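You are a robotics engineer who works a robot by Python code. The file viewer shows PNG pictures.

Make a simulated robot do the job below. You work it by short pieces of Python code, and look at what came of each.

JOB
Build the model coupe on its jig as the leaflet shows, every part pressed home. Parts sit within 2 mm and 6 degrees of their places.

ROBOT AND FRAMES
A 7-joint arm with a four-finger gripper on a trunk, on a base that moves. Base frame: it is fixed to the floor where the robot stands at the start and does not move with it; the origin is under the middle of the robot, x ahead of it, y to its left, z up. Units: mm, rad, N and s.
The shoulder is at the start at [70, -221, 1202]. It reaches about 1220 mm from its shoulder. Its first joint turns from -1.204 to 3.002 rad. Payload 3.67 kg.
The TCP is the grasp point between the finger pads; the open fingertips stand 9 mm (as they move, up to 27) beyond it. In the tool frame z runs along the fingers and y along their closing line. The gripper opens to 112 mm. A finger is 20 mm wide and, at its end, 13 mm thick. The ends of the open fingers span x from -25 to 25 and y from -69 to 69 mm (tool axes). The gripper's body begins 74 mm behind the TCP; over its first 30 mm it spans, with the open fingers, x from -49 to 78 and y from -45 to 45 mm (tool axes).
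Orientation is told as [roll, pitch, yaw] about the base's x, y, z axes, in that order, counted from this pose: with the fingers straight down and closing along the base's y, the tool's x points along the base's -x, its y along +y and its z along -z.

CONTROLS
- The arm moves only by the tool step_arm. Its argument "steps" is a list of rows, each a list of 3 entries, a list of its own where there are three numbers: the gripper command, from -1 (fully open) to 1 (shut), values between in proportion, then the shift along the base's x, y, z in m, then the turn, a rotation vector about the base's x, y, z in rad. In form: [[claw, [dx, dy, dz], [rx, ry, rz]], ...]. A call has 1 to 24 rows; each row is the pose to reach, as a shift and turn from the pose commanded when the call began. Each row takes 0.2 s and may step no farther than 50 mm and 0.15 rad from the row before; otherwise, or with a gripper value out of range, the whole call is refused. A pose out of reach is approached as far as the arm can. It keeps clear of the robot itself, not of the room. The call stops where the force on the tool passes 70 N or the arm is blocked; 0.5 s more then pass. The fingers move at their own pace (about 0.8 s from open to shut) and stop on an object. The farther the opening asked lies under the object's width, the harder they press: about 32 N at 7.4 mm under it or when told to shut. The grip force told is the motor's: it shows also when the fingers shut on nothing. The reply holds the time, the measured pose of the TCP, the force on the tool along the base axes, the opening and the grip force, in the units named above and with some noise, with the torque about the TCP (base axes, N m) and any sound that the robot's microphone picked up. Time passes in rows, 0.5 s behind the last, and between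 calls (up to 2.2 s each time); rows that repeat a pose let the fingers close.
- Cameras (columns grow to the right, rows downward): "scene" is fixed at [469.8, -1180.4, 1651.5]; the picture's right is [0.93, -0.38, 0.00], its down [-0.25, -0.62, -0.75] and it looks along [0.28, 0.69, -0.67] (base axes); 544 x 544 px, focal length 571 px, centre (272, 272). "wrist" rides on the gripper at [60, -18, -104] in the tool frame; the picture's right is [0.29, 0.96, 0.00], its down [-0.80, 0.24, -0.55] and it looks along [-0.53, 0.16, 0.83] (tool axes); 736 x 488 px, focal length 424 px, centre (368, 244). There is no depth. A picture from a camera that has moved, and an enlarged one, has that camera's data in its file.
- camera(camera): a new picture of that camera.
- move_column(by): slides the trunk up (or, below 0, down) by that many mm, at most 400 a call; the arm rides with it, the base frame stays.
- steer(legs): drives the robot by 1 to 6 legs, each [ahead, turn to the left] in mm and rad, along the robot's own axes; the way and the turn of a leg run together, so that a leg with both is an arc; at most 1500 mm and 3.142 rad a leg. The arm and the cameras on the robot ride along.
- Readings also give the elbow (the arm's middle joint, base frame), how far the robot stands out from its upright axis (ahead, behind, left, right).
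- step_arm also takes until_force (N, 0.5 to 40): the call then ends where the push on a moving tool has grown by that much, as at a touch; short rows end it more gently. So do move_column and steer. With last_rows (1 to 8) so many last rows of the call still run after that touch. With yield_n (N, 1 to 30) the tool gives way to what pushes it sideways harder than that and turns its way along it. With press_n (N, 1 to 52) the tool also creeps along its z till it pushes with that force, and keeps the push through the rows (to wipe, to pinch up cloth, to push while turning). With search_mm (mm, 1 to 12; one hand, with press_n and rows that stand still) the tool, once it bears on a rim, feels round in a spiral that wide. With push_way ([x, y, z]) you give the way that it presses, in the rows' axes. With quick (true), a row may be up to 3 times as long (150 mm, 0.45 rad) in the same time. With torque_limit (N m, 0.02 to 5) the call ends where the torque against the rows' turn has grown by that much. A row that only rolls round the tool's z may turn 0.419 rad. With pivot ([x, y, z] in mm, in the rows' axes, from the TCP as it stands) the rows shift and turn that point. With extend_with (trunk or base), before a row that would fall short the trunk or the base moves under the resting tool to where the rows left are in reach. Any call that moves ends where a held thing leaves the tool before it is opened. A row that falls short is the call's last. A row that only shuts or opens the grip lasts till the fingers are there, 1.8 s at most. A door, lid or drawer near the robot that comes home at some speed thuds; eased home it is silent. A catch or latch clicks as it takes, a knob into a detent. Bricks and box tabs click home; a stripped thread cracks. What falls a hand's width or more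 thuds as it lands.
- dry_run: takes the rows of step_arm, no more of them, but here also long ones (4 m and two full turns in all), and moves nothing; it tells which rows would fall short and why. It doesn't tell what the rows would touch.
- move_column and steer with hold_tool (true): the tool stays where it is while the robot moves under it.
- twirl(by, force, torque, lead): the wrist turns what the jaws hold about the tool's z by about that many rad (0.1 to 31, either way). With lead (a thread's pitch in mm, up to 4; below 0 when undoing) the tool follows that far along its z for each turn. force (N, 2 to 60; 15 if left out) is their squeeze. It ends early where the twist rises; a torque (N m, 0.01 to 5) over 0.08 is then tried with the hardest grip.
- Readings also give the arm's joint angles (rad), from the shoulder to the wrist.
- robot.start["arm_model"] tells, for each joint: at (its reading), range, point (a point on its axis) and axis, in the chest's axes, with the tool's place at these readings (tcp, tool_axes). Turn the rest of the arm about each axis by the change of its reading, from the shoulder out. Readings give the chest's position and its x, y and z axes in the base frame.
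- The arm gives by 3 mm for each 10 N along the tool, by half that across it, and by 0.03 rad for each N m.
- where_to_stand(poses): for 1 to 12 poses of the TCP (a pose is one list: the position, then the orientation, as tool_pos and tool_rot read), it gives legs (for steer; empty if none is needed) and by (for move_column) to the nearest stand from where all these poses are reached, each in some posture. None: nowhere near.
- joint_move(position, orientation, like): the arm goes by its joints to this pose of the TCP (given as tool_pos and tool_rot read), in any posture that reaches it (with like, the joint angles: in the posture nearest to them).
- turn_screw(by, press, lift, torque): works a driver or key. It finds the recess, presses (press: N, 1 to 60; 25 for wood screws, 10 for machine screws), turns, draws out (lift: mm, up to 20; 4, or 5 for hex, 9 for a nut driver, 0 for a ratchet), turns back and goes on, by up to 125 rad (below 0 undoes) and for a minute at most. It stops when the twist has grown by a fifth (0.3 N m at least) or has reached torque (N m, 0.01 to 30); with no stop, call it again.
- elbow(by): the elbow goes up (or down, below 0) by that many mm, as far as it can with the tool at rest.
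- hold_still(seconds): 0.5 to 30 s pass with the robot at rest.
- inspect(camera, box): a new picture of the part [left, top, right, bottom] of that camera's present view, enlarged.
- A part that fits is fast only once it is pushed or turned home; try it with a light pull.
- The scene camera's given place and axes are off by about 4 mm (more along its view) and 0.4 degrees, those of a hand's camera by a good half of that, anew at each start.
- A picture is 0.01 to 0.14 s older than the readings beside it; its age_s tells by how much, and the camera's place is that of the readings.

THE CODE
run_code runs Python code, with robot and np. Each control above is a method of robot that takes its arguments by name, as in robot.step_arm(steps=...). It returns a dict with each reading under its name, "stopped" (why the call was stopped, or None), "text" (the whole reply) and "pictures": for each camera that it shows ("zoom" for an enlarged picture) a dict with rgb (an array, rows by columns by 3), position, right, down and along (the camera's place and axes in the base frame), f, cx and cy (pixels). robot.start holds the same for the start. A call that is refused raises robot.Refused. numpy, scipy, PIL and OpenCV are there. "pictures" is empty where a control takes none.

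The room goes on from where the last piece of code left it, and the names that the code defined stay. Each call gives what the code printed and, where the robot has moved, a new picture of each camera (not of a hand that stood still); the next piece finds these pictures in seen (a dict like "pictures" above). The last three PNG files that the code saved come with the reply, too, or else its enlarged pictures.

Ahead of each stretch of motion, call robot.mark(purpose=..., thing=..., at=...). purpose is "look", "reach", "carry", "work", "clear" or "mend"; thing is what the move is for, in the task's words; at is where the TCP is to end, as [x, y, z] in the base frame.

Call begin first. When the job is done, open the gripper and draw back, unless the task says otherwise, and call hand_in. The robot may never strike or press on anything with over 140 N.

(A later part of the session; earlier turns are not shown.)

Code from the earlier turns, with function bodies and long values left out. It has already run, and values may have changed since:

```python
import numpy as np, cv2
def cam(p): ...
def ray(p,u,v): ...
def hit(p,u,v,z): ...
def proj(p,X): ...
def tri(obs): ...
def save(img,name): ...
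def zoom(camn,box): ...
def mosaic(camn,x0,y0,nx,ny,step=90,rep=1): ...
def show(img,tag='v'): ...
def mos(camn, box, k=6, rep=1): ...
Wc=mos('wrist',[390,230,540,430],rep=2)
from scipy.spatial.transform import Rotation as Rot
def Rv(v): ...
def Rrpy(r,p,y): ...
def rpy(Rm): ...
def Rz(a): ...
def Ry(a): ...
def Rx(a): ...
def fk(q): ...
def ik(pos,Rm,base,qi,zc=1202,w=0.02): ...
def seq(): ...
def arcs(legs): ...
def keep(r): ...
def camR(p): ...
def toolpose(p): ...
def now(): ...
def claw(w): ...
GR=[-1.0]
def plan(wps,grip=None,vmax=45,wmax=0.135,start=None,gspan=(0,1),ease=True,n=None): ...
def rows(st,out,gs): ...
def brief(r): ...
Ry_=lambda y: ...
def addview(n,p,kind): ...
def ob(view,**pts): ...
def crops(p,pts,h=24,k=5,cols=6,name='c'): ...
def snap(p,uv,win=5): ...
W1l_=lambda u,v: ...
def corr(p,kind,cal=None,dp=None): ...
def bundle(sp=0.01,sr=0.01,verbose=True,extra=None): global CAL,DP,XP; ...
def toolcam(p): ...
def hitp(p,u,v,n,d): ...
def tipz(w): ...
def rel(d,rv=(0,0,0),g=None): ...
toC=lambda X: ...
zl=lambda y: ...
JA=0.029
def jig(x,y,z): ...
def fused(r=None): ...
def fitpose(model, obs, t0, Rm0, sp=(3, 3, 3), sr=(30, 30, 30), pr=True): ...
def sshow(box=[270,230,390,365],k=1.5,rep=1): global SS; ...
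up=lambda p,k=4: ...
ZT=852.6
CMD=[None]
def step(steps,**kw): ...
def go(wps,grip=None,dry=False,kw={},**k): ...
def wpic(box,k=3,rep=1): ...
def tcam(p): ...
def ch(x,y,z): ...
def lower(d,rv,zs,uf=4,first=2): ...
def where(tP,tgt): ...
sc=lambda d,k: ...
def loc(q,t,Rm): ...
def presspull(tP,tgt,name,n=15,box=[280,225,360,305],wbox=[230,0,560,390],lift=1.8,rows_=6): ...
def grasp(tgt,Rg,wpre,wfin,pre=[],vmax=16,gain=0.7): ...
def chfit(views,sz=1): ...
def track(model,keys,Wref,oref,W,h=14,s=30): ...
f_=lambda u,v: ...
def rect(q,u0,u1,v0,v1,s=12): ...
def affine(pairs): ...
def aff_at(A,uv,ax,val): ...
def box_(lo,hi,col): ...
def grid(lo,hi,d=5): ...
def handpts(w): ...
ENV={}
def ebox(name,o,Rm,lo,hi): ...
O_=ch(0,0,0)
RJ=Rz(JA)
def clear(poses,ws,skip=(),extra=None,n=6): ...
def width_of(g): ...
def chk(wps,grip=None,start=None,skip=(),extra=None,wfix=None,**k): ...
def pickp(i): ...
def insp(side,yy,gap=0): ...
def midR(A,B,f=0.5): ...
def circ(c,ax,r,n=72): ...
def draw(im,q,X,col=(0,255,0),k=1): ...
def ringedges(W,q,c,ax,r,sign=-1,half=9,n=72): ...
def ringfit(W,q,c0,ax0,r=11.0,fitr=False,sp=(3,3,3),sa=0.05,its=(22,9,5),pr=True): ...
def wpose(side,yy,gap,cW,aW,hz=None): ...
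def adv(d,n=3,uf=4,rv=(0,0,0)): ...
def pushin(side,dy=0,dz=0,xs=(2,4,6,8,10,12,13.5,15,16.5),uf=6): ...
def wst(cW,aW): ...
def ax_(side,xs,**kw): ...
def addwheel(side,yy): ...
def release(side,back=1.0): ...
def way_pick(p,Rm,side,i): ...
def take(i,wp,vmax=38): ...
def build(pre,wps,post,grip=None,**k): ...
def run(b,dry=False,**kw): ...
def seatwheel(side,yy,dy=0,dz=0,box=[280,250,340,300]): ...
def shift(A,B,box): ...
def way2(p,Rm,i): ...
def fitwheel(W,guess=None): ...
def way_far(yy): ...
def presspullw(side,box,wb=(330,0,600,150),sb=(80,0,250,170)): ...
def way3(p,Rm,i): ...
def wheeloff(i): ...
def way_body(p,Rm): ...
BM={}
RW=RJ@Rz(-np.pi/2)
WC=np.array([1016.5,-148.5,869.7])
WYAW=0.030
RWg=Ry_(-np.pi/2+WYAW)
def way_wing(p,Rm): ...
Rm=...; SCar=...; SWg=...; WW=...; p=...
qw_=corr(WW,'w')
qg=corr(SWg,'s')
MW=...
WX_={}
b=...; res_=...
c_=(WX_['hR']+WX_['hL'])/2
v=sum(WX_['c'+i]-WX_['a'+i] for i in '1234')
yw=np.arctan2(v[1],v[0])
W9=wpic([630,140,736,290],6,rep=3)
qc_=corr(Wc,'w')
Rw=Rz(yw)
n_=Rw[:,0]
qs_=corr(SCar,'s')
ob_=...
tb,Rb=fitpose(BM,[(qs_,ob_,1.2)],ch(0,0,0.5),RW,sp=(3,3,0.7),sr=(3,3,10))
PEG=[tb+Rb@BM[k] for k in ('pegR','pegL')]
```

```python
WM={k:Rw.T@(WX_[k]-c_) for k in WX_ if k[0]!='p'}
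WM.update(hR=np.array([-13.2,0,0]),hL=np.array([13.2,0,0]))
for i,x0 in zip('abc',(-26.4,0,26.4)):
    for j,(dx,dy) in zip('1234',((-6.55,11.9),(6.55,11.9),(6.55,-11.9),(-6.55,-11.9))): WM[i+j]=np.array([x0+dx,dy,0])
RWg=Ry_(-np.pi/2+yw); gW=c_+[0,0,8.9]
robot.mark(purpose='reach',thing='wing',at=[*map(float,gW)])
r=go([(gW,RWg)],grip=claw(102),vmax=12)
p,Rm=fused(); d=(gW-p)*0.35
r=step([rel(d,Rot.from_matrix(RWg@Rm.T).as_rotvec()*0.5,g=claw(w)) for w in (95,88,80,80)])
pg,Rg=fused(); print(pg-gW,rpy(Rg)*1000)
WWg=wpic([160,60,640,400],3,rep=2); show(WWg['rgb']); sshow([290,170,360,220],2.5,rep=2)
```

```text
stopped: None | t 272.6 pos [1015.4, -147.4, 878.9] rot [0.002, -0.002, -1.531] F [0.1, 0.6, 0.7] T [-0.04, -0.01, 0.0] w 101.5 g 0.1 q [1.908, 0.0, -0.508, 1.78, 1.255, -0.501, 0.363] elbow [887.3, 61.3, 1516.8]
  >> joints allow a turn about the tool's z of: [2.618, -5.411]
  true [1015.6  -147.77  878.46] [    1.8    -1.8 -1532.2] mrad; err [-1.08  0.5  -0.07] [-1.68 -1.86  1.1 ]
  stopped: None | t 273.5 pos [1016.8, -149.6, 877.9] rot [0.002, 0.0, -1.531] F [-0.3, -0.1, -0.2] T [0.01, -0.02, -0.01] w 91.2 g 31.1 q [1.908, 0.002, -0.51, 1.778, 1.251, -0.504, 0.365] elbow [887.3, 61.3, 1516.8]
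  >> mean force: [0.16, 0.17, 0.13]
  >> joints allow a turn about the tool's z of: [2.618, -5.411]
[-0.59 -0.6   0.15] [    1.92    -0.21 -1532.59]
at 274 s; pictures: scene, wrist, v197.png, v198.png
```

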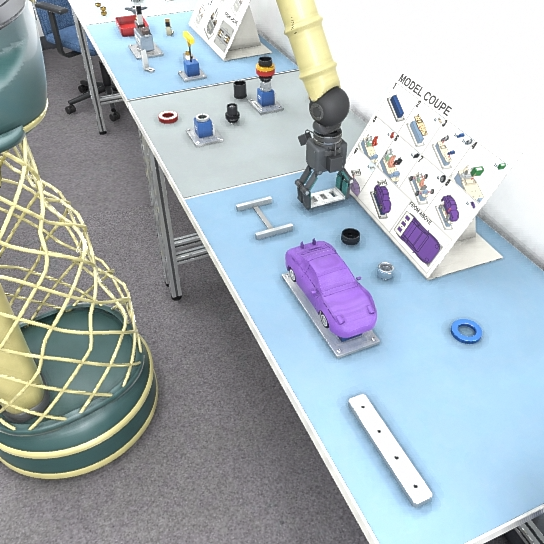

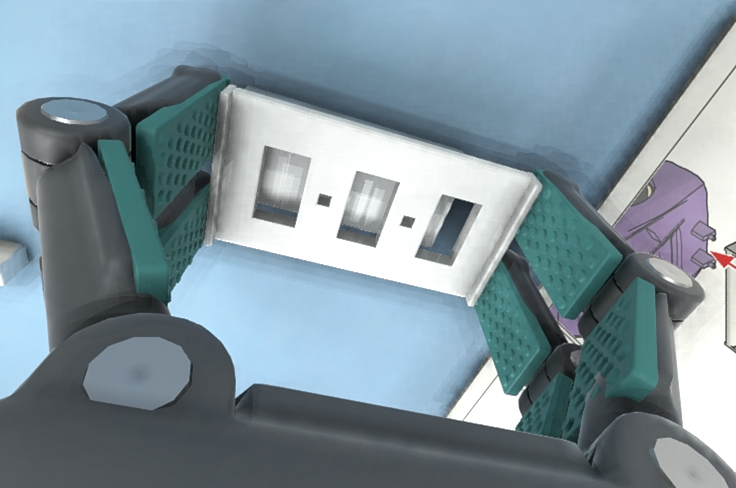

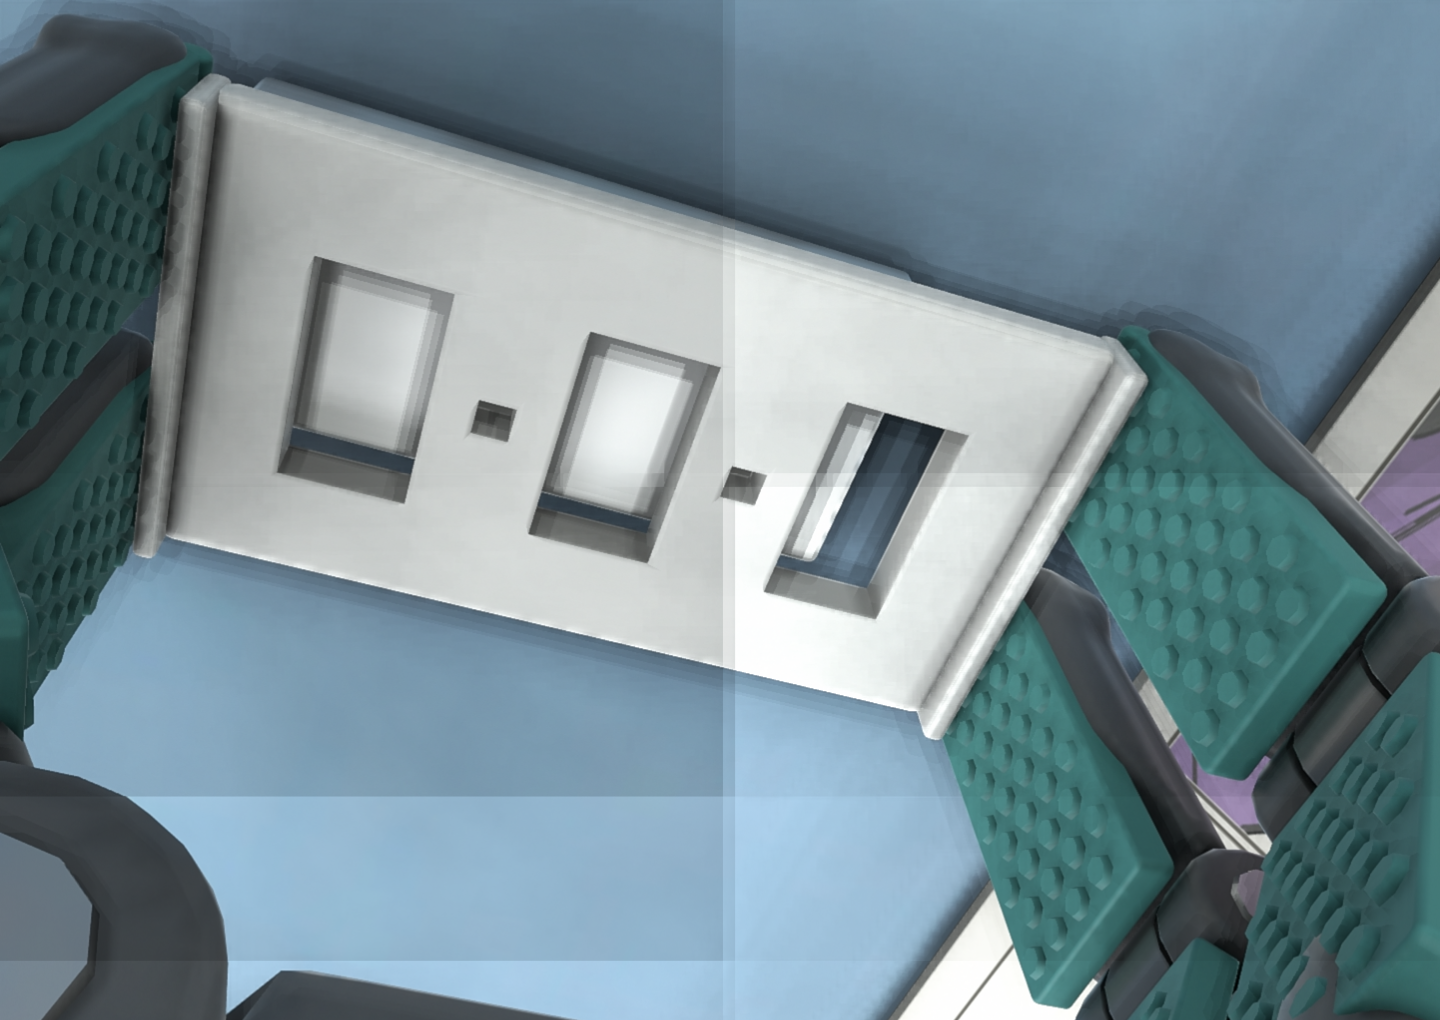

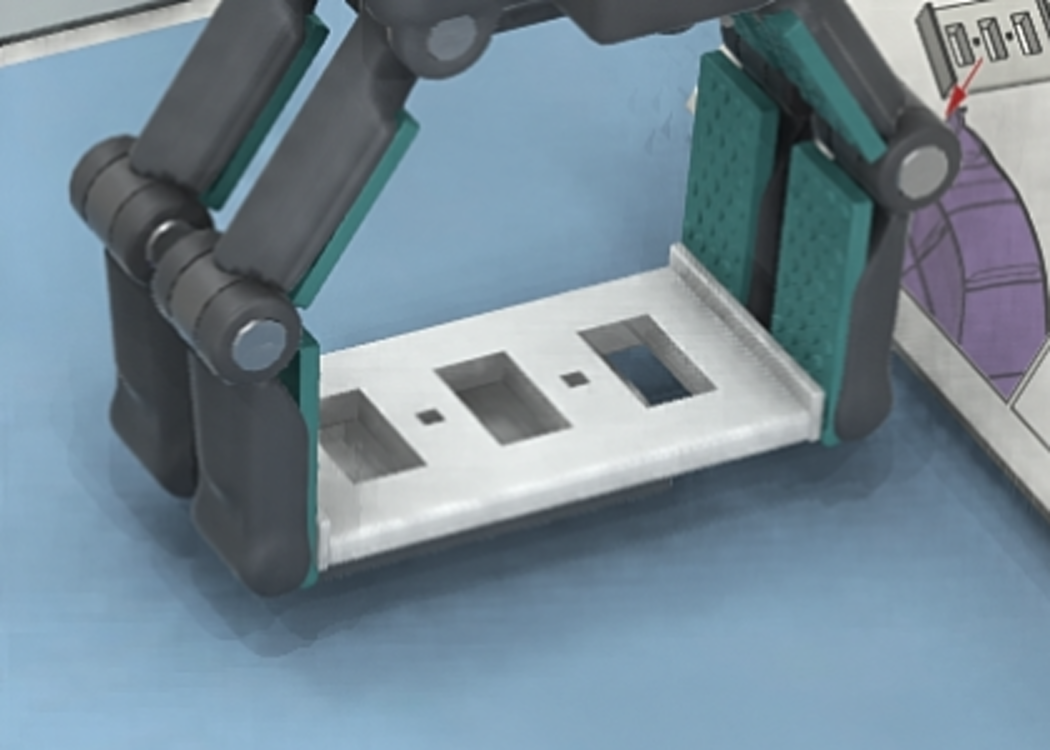

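```python
qt=toolcam(WWg)
ogw=dict(hR=(494,421),hL=(744,486),a1=(315,256),a2=(455,295),a3=(405,504),a4=(277,472),b1=(591,331),b2=(720,367),b3=(648,563),b4=(528,533),c1=(847,402),c2=(969,436),c3=(877,619),c4=(764,591))
t0=Rg.T@(c_-pg); Rr0=Rg.T@Rw; print(t0)
tW,RWt=fitpose(WM,[(qt,ogw,1.5)],t0,Rr0,sp=(2,2,1),sr=(5,5,8)); print(tW,Rot.from_matrix(RWt@Rr0.T).as_rotvec()*1000)
tWE=tW+[0,-0.6,0]; yawB=JA+0.003
RC=Rz(yawB)@RWt.T; TW=(PEG[0]+PEG[1])/2+[0,0,1.6]; pT=TW-RC@tWE; print(pT,rpy(RC)*1000)
ENV.pop('wing',None); ebox('pegs',TW,RJ,(-16,-6,-20),(16,6,-1.6)); ENV['roof']=(O_,RJ,np.array([-35,-40,0.]),np.array([35,60,62.])); ebox('rearwin',O_,RJ,(-35,60,0),(35,85,54))
WP=grid((-45.5,-23.5,-6.5),(45.5,23.5,3),6)@RWt.T+tWE
p,Rm=fused(); CMD[0]=(p,Rm)
b=build([(p+[0,0,6],Rm),(p+[-1,0,22],Rm)],[(p+[-25,-25,65],Rm),(pT+[22,95,26],RC)],[(pT+[5,64,24],RC),(pT+[-1,48,21],RC),(pT+[-1.3,43,20],RC)],vmax=40)
clear(b[1][1:],[91]*len(b[1]),extra=WP,n=8)
if run(b,dry=True):
    robot.mark(purpose='carry',thing='wing',at=[*map(float,pT)])
    r=run(b); where(tWE,TW)
    W5=wpic([160,60,640,400],3,rep=2); show(W5['rgb']); sshow([275,205,365,285],2,rep=2)
```

```text
[0.58 0.59 9.05]
d [-0.82  0.15 -0.29  1.89 -2.21 -1.61] sd [0.11 0.05 0.21 3.99 4.34 2.32] res [-0.2 -0.1 -0.1 -0.2 -0.2  0.2 -0.6 -0.4 -0.3 -0.8  0.6 -0.2 -0.3  0.6  0.2  0.4 -0.1 -0.2  0.7  0.3  0.4  0.3 -0.1 -0.2 -0.4 -0.1  0.5  0.3]
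[-0.24  0.75  8.76] [ 1.89 -2.21 -1.61]
[ 864.75 -383.65  964.13] [    3.81     2.   -1539.71]
  clearance [('pegs', (20.2, 9)), ('body', (29.3, 9)), ('table', (32.7, 0)), ('leaflet', (33.9, 0)), ('rearwin', (35.4, 9)), ('postR', (44.0, 9)), ('rest', (45.1, 0)), ('roof', (55.5, 9))]
11 rows: every row is in reach
  stopped: None | t 276.9 pos [864.8, -339.6, 985.1] rot [0.005, 0.004, -1.54] F [-0.3, 0.1, 0.4] T [0.04, 0.01, 0.02] w 91.2 g 30.4 q [2.183, 0.3, -0.726, 2.047, 1.223, -0.463, -0.089] elbow [841.8, -113.4, 1632.2]
  >> joints allow a turn about the tool's z of: [3.142, -5.061]
  true [ 864.99 -339.44  984.93] err [1.54 1.21 0.81] [ 0.71 -0.08 -0.73]
  part vs place [ 1.52 44.19 20.81] tool rot [    3.91     2.7  -1540.44]
at 277 s; pictures: scene, wrist, v199.png, v200.png
```

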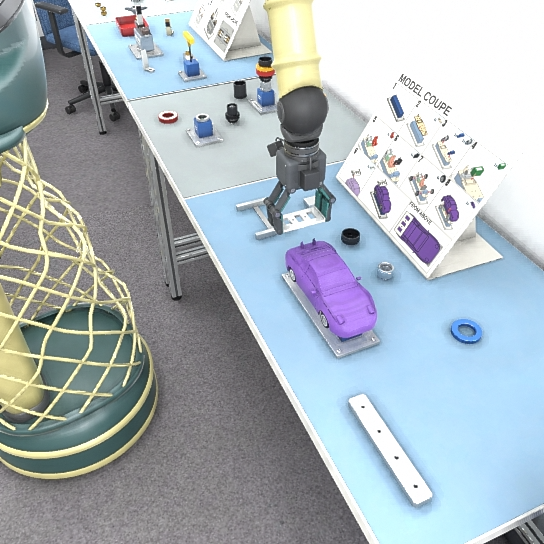

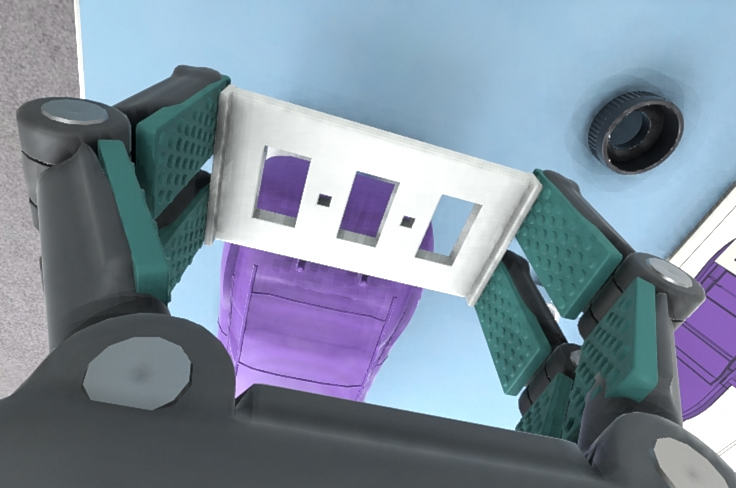

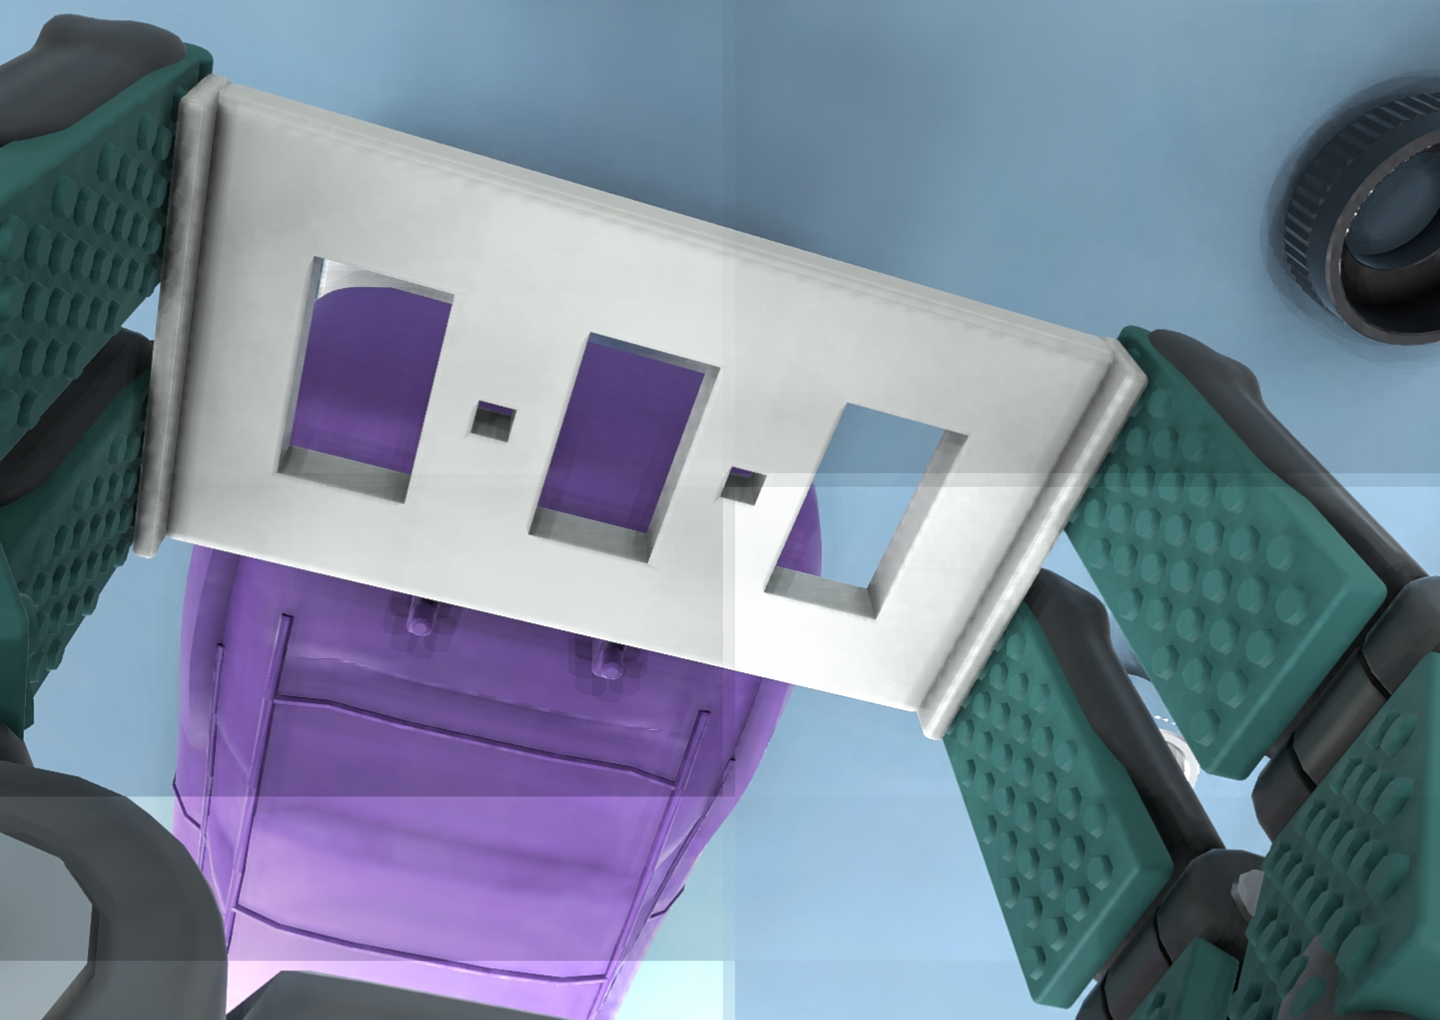

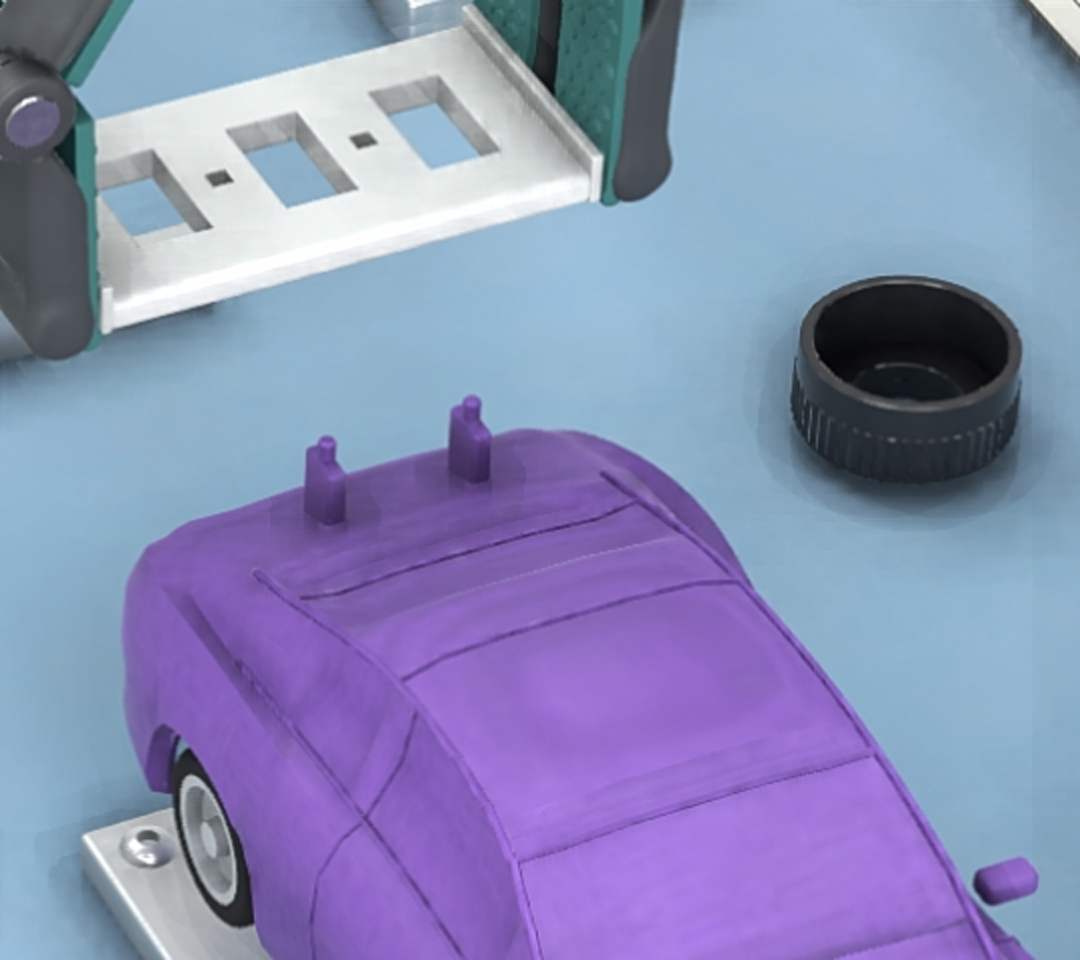

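```python
q5=corr(W5,'w'); qs_=corr(SS,'s')
M5=dict(pegR=((420,627),(327,441)),pegL=((606,671),(472,401)),hR=((494,421),(219,178)),hL=((744,486),(363,140)),railR=((288,617),(256,573)),railL=((705,712),(602,474)),rwR=((273,697),(297,599)),rwL=((677,786),(638,503)),rrR=((234,907),(404,680)),rrL=((608,977),(738,581)))
X5={}
for k,(a,b) in M5.items():
    X,res_=tri([(q5,*a),(qs_,b[0]/2,b[1]/2)]); X5[k]=X; print(k,X,np.round(res_,1).tolist())
pm=(X5['pegR']+X5['pegL'])/2; hm=(X5['hR']+X5['hL'])/2; print('peg-hole',pm-hm,'pegs',pm,'TW',TW)
for a,b in (('pegR','pegL'),('hR','hL'),('railR','railL'),('rwR','rwL'),('rrR','rrL')): v=X5[b]-X5[a]; print(a,round(np.arctan2(v[1],v[0]),4),round(v[2]/v[0],4),RJ.T@((X5[a]+X5[b])/2-pm))
p,Rm=fused(); print('hole by hand pose',p+Rm@tW, 'slip',shift(WWg,W5,(450,380,540,460)))
```

```text
pegR [ 852.31 -384.28  953.85] [[-2.6, -1.7], [1.2, -0.3]]
pegL [ 878.24 -383.74  953.92] [[-0.8, -0.5], [0.4, -0.2]]
hR [ 852.14 -339.72  976.46] [[-4.0, -2.8], [1.4, -0.3]]
hL [ 878.47 -338.94  976.47] [[-3.5, -2.4], [1.2, -0.5]]
railR [ 834.38 -397.6   941.83] [[-3.7, -2.4], [1.9, -0.3]]
railL [ 897.3  -395.58  941.9 ] [[-3.3, -2.2], [1.6, -0.8]]
rwR [ 835.55 -409.97  945.43] [[-1.1, -0.7], [0.6, -0.1]]
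rwL [ 897.31 -408.29  945.24] [[-2.7, -1.9], [1.3, -0.7]]
rrR [ 837.84 -444.85  955.17] [[-0.4, -0.2], [0.2, -0.1]]
rrL [ 897.38 -442.61  955.06] [[-2.4, -1.8], [1.3, -0.8]]
peg-hole [ -0.03 -44.68 -22.58] pegs [ 865.27 -384.01  953.89] TW [ 864.93 -383.86  955.37]
pegR 0.0209 0.0025 [0. 0. 0.]
hR 0.0297 0.0003 [ 1.33 44.66 22.58]
railR 0.0322 0.0011 [  0.2  -12.59 -12.02]
rwR 0.0272 -0.0032 [  0.43 -25.15  -8.55]
rrR 0.0376 -0.0018 [  0.61 -59.76   1.23]
hole by hand pose [ 865.78 -339.63  976.18] slip [-0.14  0.35]
at 277 s; pictures: none, as the robot has not moved
```

```python
p,Rm=fused(); tgt=p+(pm-hm)*[1,1,0]; tgt[2]=p[2]-14.0; print(tgt,CMD[0][0])
st=CMD[0]; out=[(tgt+d,RC) for d in ([-0.6,30,12.5],[-0.2,12,9.5],[0,2,6.5],[0,0,3],[0,0,0.8],[0,0,0])]
r=run((st,out,[GR[0]]*len(out)),until_force=None) if False else run((st,out,[GR[0]]*len(out)))
W6=wpic([160,60,640,420],3,rep=2); show(W6['rgb']); sshow([275,215,355,285],2.2,rep=3)
```

```text
[ 864.95 -384.12  970.93] [ 863.99 -340.22  984.41]
  stopped: None | t 278.2 pos [865.1, -384.0, 970.9] rot [0.005, 0.004, -1.54] F [0.2, 0.0, -0.1] T [-0.03, -0.03, -0.05] w 91.2 g 30.0 q [2.154, 0.37, -0.756, 1.976, 1.185, -0.483, -0.096] elbow [845.0, -147.0, 1612.6]
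  >> joints allow a turn about the tool's z of: [3.142, -4.887]
  true [ 865.04 -382.96  971.13] err [0.09 1.17 0.2 ] [ 1.96 -1.08 -0.7 ]
at 278 s; pictures: scene, wrist, v201.png, v202.png
```

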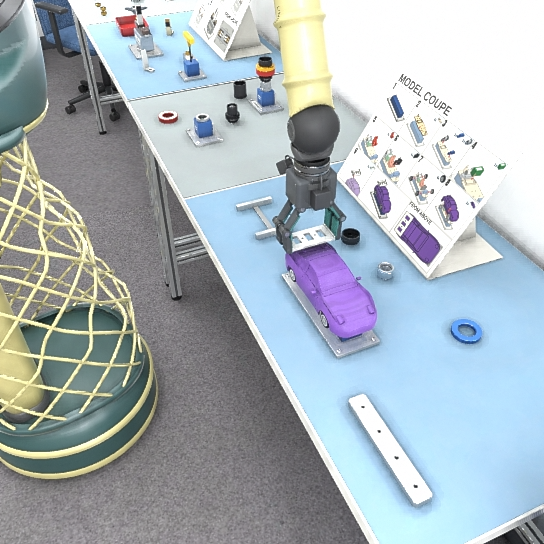

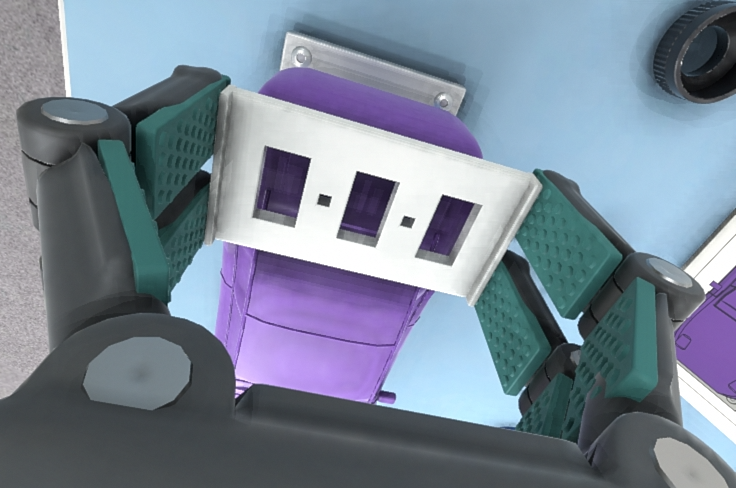

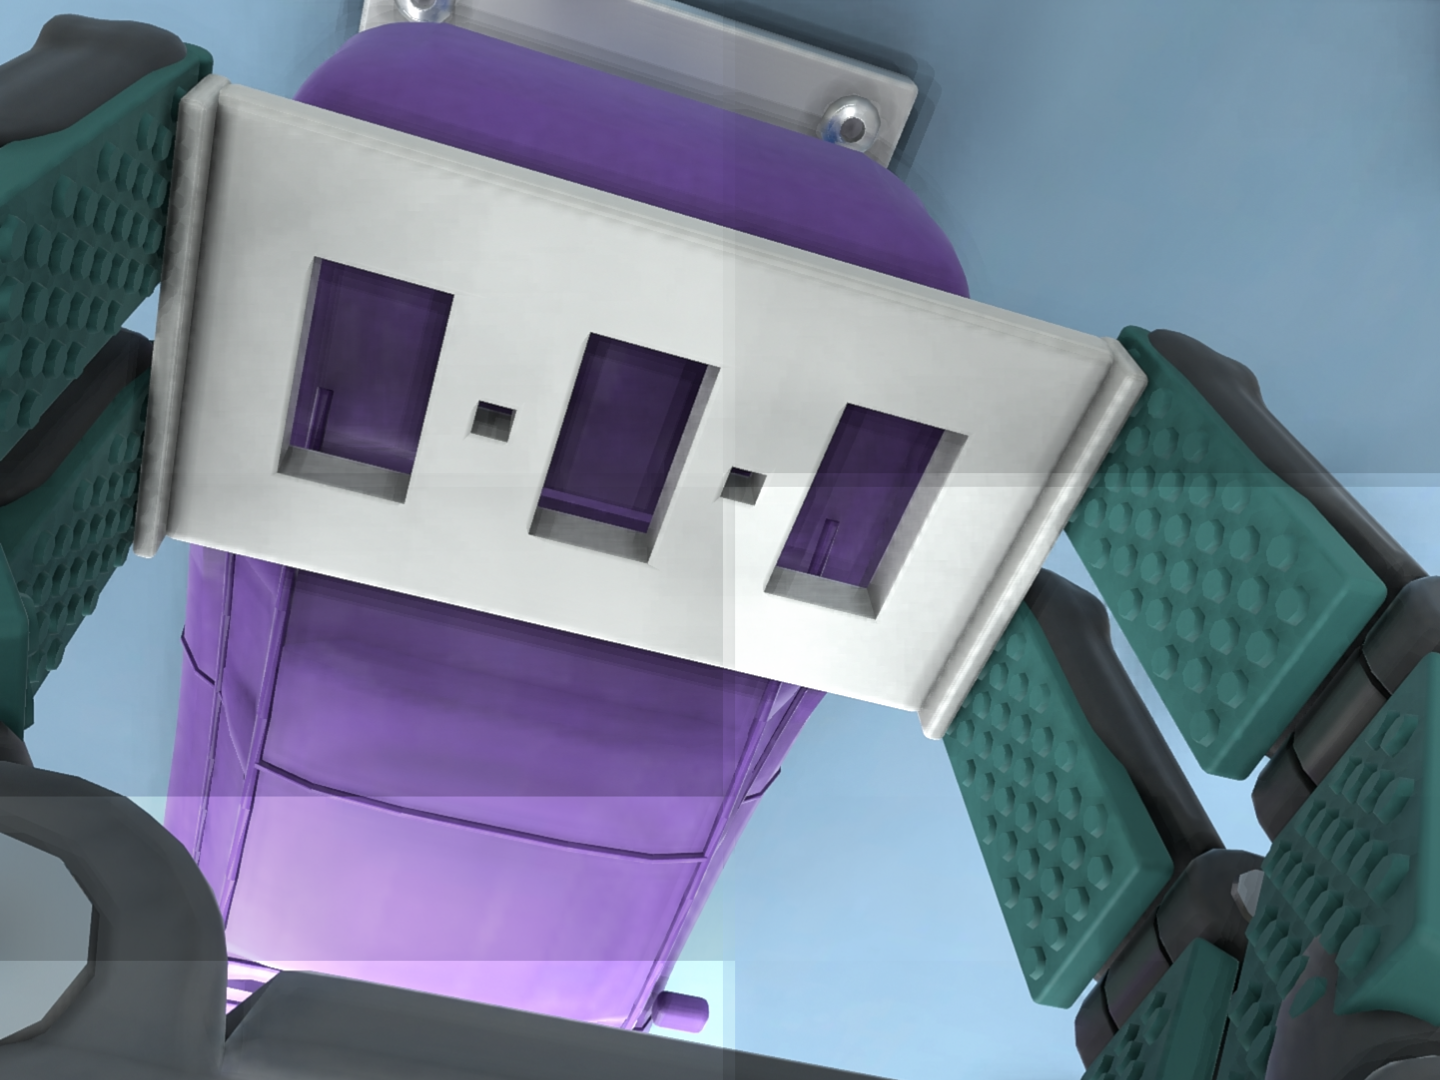

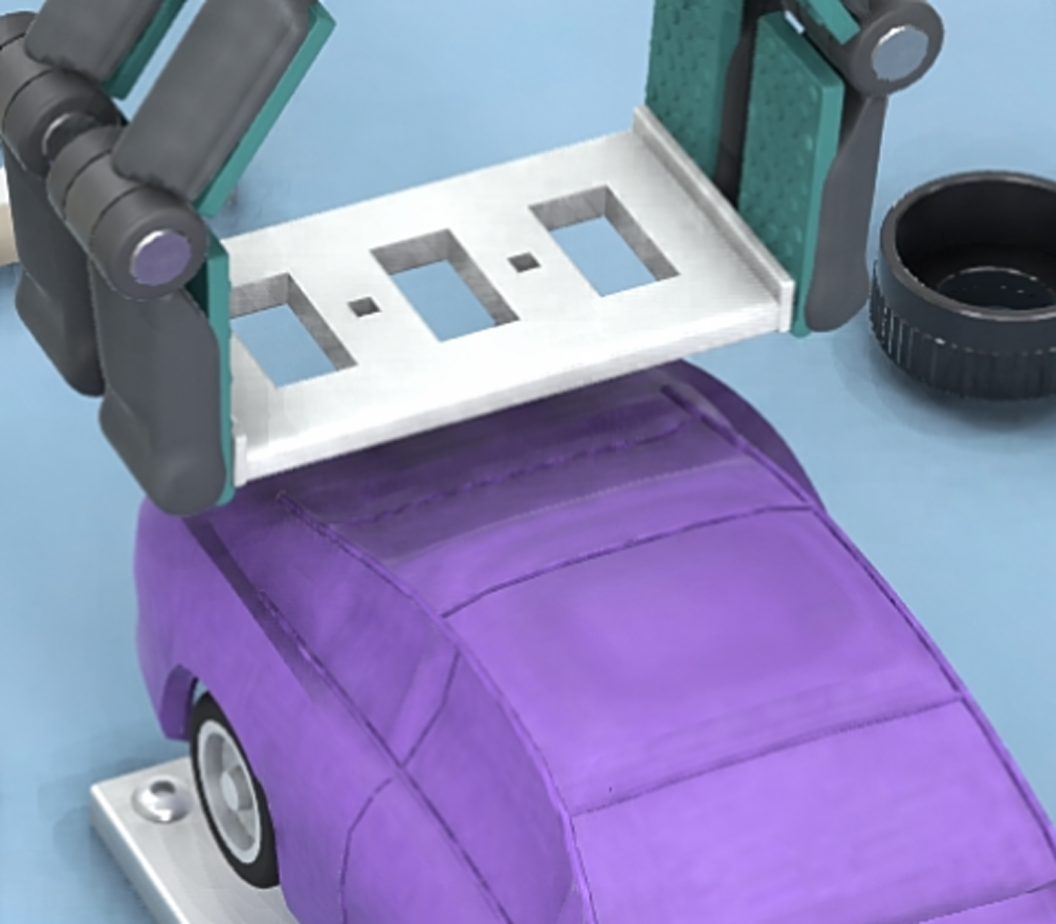

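```python
def wingoff(W,S,k,M):
    q=corr(W,'w'); qs_=corr(S,'s'); X={}
    for n,(a,b) in M.items(): X[n],_=tri([(q,*a),(qs_,b[0]/k,b[1]/k)])
    hm=(X['hR']+X['hL'])/2
    for a,b in (('railR','railL'),('rrR','rrL')):
        if a in X: print(' via',a,'peg-hole',(X[a]+X[b])/2-(X5[a]+X5[b])/2+pm-hm,'yaw',round(np.arctan2(*(X[b]-X[a])[1::-1])-np.arctan2(*(X['hL']-X['hR'])[1::-1]),4))
wingoff(W6,SS,2.2,dict(hR=((494,421),(365,307)),hL=((744,486),(524,263)),railR=((325,389),(281,494)),railL=((832,520),(663,387)),rrR=((258,764),(443,615)),rrL=((707,859),(813,507))))
RM_={k:X5[k]-pm for k in ('railR','railL','rrR','rrL')}
p,Rm=fused(); t,Rr=fitpose(RM_,[(toolcam(W6),dict(railR=(325,389),railL=(832,520),rrR=(258,764),rrL=(707,859)),2)],Rm.T@(pm-p),Rm.T,sp=(3,3,1),sr=(3,3,8)); print('wrist only peg-hole',Rm@(t-tW))
```

```text
via railR peg-hole [-0.66  0.34 -8.27] yaw -0.0035
 via rrR peg-hole [-0.62 -0.21 -8.29] yaw -0.0014
d [ 1.31 -0.03 -0.45 -0.8  -0.7   2.06] sd [0.31 0.2  0.43 2.94 2.94 3.62] res [-0.2 -0.   0.5  0.4  0.2  0.6 -0.5 -1.3]
wrist only peg-hole [-0.64  0.43 -8.03]
at 278 s; pictures: none, as the robot has not moved
```

```python
robot.mark(purpose='work',thing='wing',at=[*map(float,pT)])
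r=lower([-0.55,0.3],[0,0,0],[0.8,1.6,3,4.5,6,7.5,9,10,11],uf=5); where(tWE,TW)
W7=wpic([160,60,640,420],3,rep=1); show(W7['rgb']); sshow([275,215,355,285],2.2,rep=2)
```

```text
stopped: stopped in row 8: the force on the tool changed by as much as was asked; the commanded pose now lies on the row's line, as far along as the tool got | t 280.2 pos [864.7, -382.5, 964.3] rot [0.007, 0.002, -1.54] F [-0.1, 0.8, 1.4] T [-0.09, -0.08, -0.04] w 91.2 g 30.1 q [2.149, 0.382, -0.744, 1.972, 1.192, -0.468, -0.105] elbow [845.2, -151.2, 1609.9]
  >> joints allow a turn about the tool's z of: [3.142, -4.887]
  >> heard: snap
  >> stopped in row 8: the force on the tool changed by as much as was asked; the commanded pose now lies on the row's line, as far along as the tool got
  part vs place [-0.24  1.08  0.5 ] tool rot [    6.05     0.51 -1540.5 ]
at 280 s; pictures: scene, wrist, v203.png, v204.png
```

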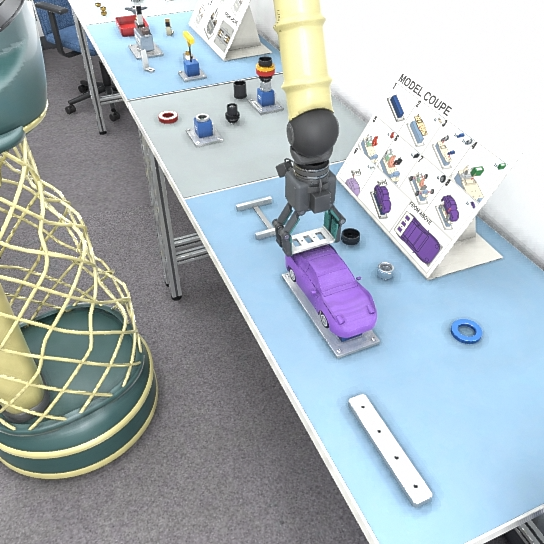

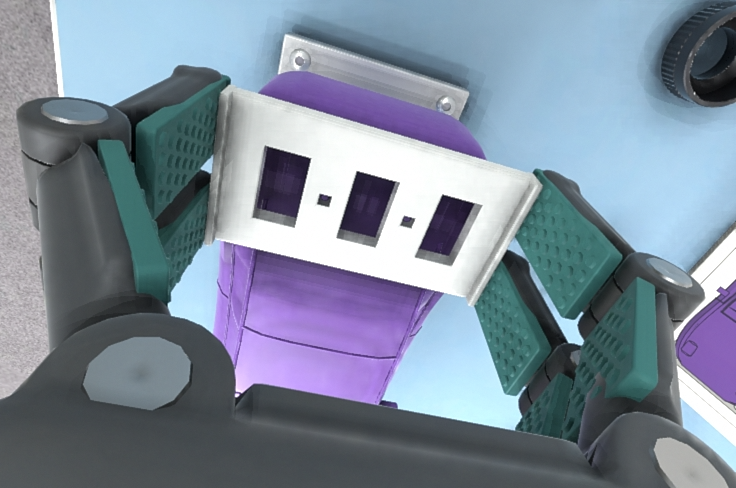

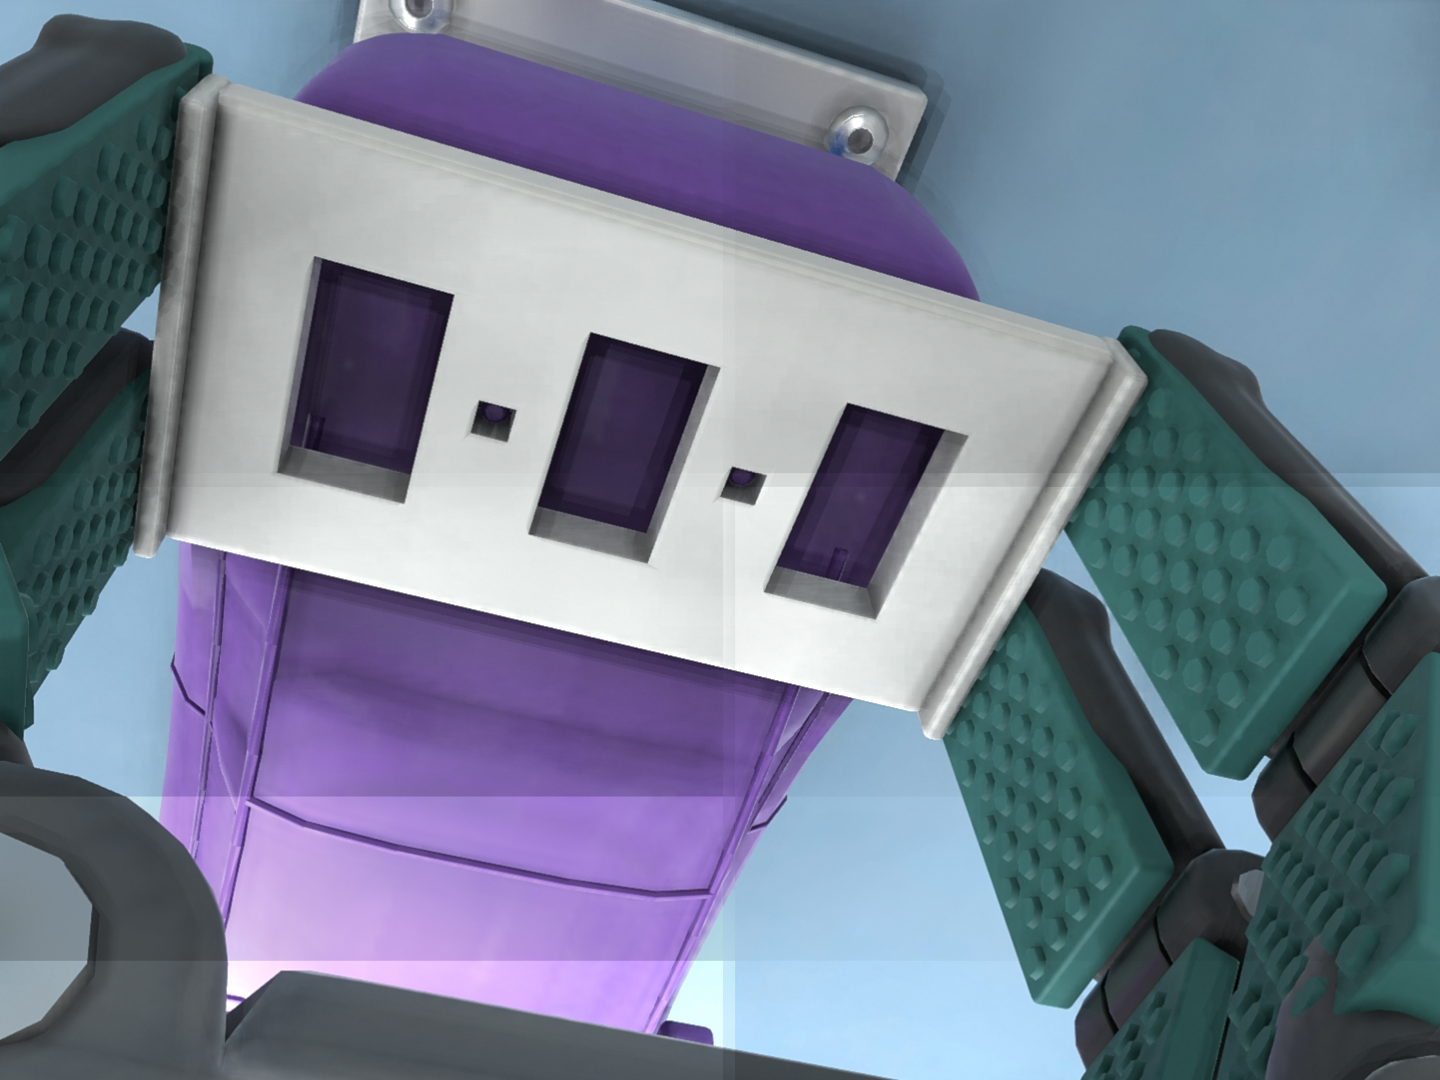

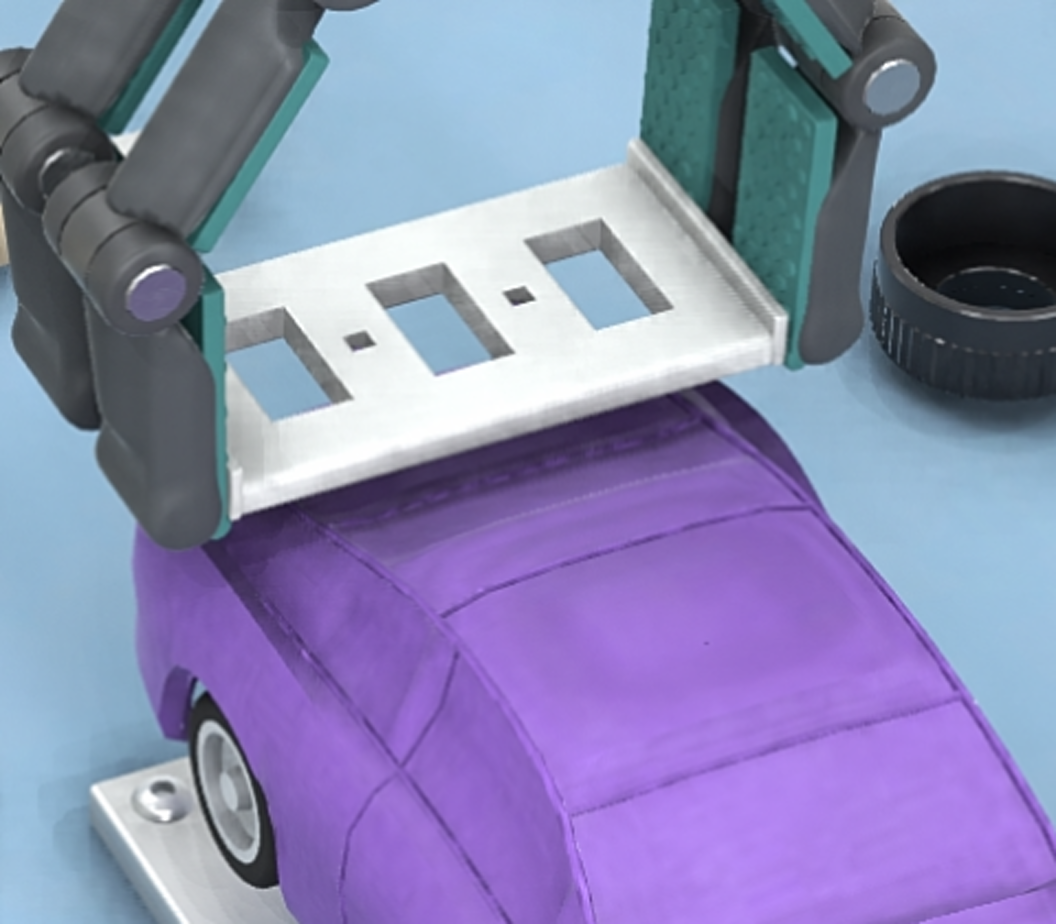

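```python
r=step([rel([0,0,0])]*5,press_n=12); e0=where(tWE,TW); F=r['force'][2]
Sa=mos('scene',[275,215,365,300],rep=2); Wa=wpic([160,60,640,420],3)
up_=F*0.42+0.8
r=step([rel([0,0,z]) for z in (up_*.4,up_*.8,up_,up_,up_)]); e1=where(tWE,TW)
Sb=mos('scene',[275,215,365,300],rep=2); Wb=wpic([160,60,640,420],3)
print('wing',shift(Sa,Sb,(140,100,320,190)),'rear wheel',shift(Sa,Sb,(80,310,135,410)),'body in wrist',shift(Wa,Wb,(200,700,760,950)))
show(np.hstack([Sa['rgb'],Sb['rgb']]))
```

```text
stopped: None | t 281.4 pos [864.6, -382.4, 964.2] rot [0.005, -0.004, -1.542] F [1.6, 0.2, 12.7] T [-0.05, -0.02, -0.02] w 91.2 g 30.4 q [2.149, 0.384, -0.742, 1.972, 1.192, -0.466, -0.106] elbow [844.3, -153.7, 1606.4]
  >> mean force: [1.08, 0.43, 9.13]
  >> joints allow a turn about the tool's z of: [3.142, -4.887]
  part vs place [-0.33  1.14  0.4 ] tool rot [    5.53    -3.1  -1541.37]
  stopped: None | t 282.5 pos [864.4, -382.5, 964.8] rot [0.006, 0.002, -1.541] F [0.7, -0.6, -2.8] T [0.01, -0.04, 0.0] w 91.2 g 30.7 q [2.152, 0.382, -0.744, 1.976, 1.189, -0.468, -0.103] elbow [844.4, -152.3, 1608.9]
  >> mean force: [0.38, -0.98, -2.17]
  >> joints allow a turn about the tool's z of: [3.142, -4.887]
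  part vs place [-1.01  1.13  0.8 ] tool rot [    4.4      1.8  -1541.61]
wing [-0.59 -1.02] rear wheel [-0.95 -0.77] body in wrist [ 0.14 -0.39]
at 283 s; pictures: scene, wrist, v205.png
```

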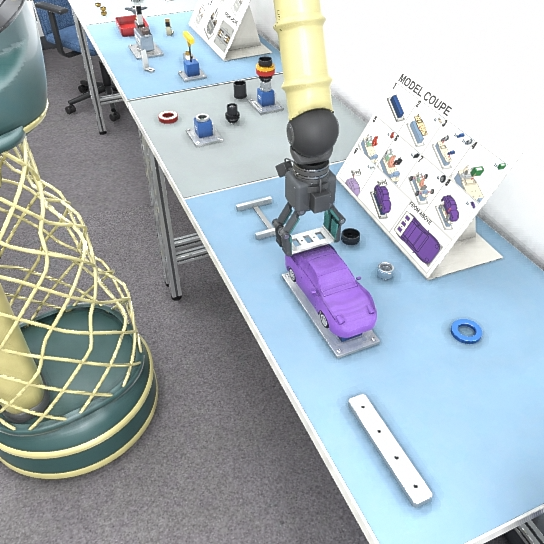

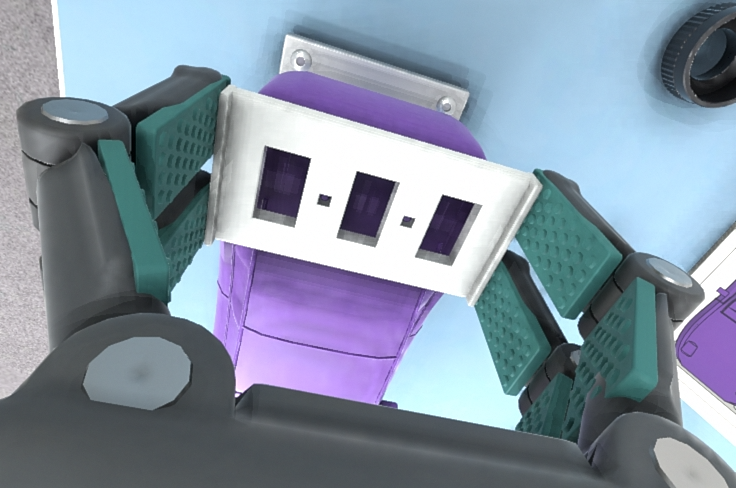

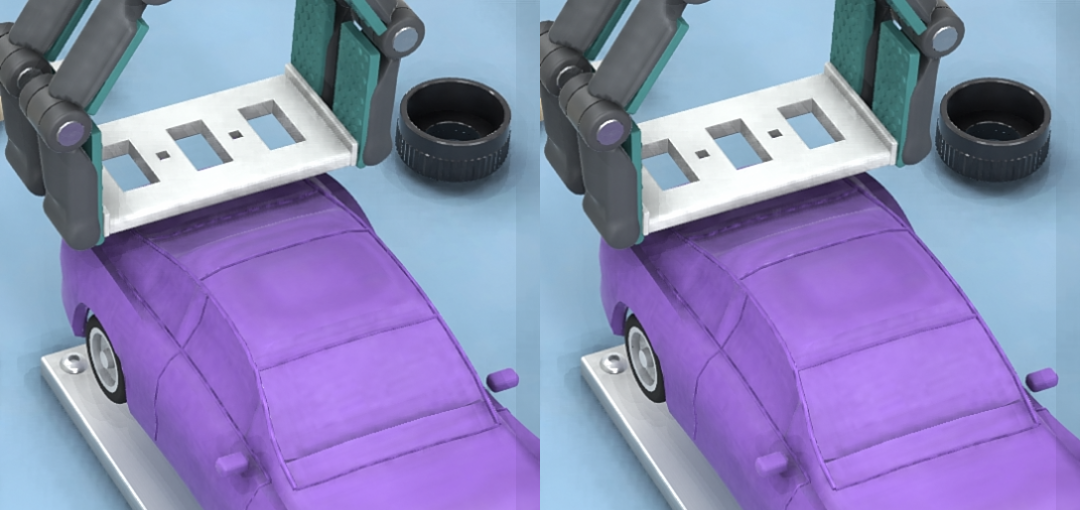

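```python
p,Rm=fused(); end=p+[-10,35,125]
robot.mark(purpose='clear',thing='wing',at=[*map(float,end)])
r=step([rel([0,0,-0.8]),rel([0,0,-1.5]),rel([0,0,-1.5],g=claw(102)),rel([0,0,-1.5],g=-1)])
p,Rm=fused(); CMD[0]=(p,Rm)
r=run(build([(p+[0,0,10],Rm),(p+[0,0,32],Rm)],[(end-[0,3,10],Rm)],[(end,Rm)],vmax=40))
SF=sshow([275,215,390,365],1.6,rep=4); WF=wpic([180,60,580,420],3,rep=2); show(WF['rgb'])
```

```text
stopped: None | t 283.8 pos [864.9, -382.1, 964.2] rot [0.004, 0.0, -1.544] F [-0.3, -0.7, -0.4] T [-0.01, 0.03, 0.01] w 112.0 g 0.1 q [2.15, 0.38, -0.744, 1.974, 1.189, -0.466, -0.099] elbow [844.5, -153.0, 1607.6]
  >> mean force: [0.19, 0.19, 0.22]
  >> joints allow a turn about the tool's z of: [3.142, -4.887]
  stopped: None | t 285.5 pos [854.1, -348.5, 1090.4] rot [0.006, -0.002, -1.544] F [0.1, 0.1, 0.1] T [-0.01, -0.02, 0.04] w 112.0 g 0.0 q [2.299, 0.168, -0.888, 2.11, 1.082, -0.616, 0.014] elbow [805.6, -57.5, 1695.8]
  >> joints allow a turn about the tool's z of: [3.142, -4.712]
  true [ 853.49 -348.18 1090.7 ] err [-0.21 -0.64  0.77] [-1.03 -1.21 -0.74]
at 285 s; pictures: scene, wrist, v206.png, v207.png
```

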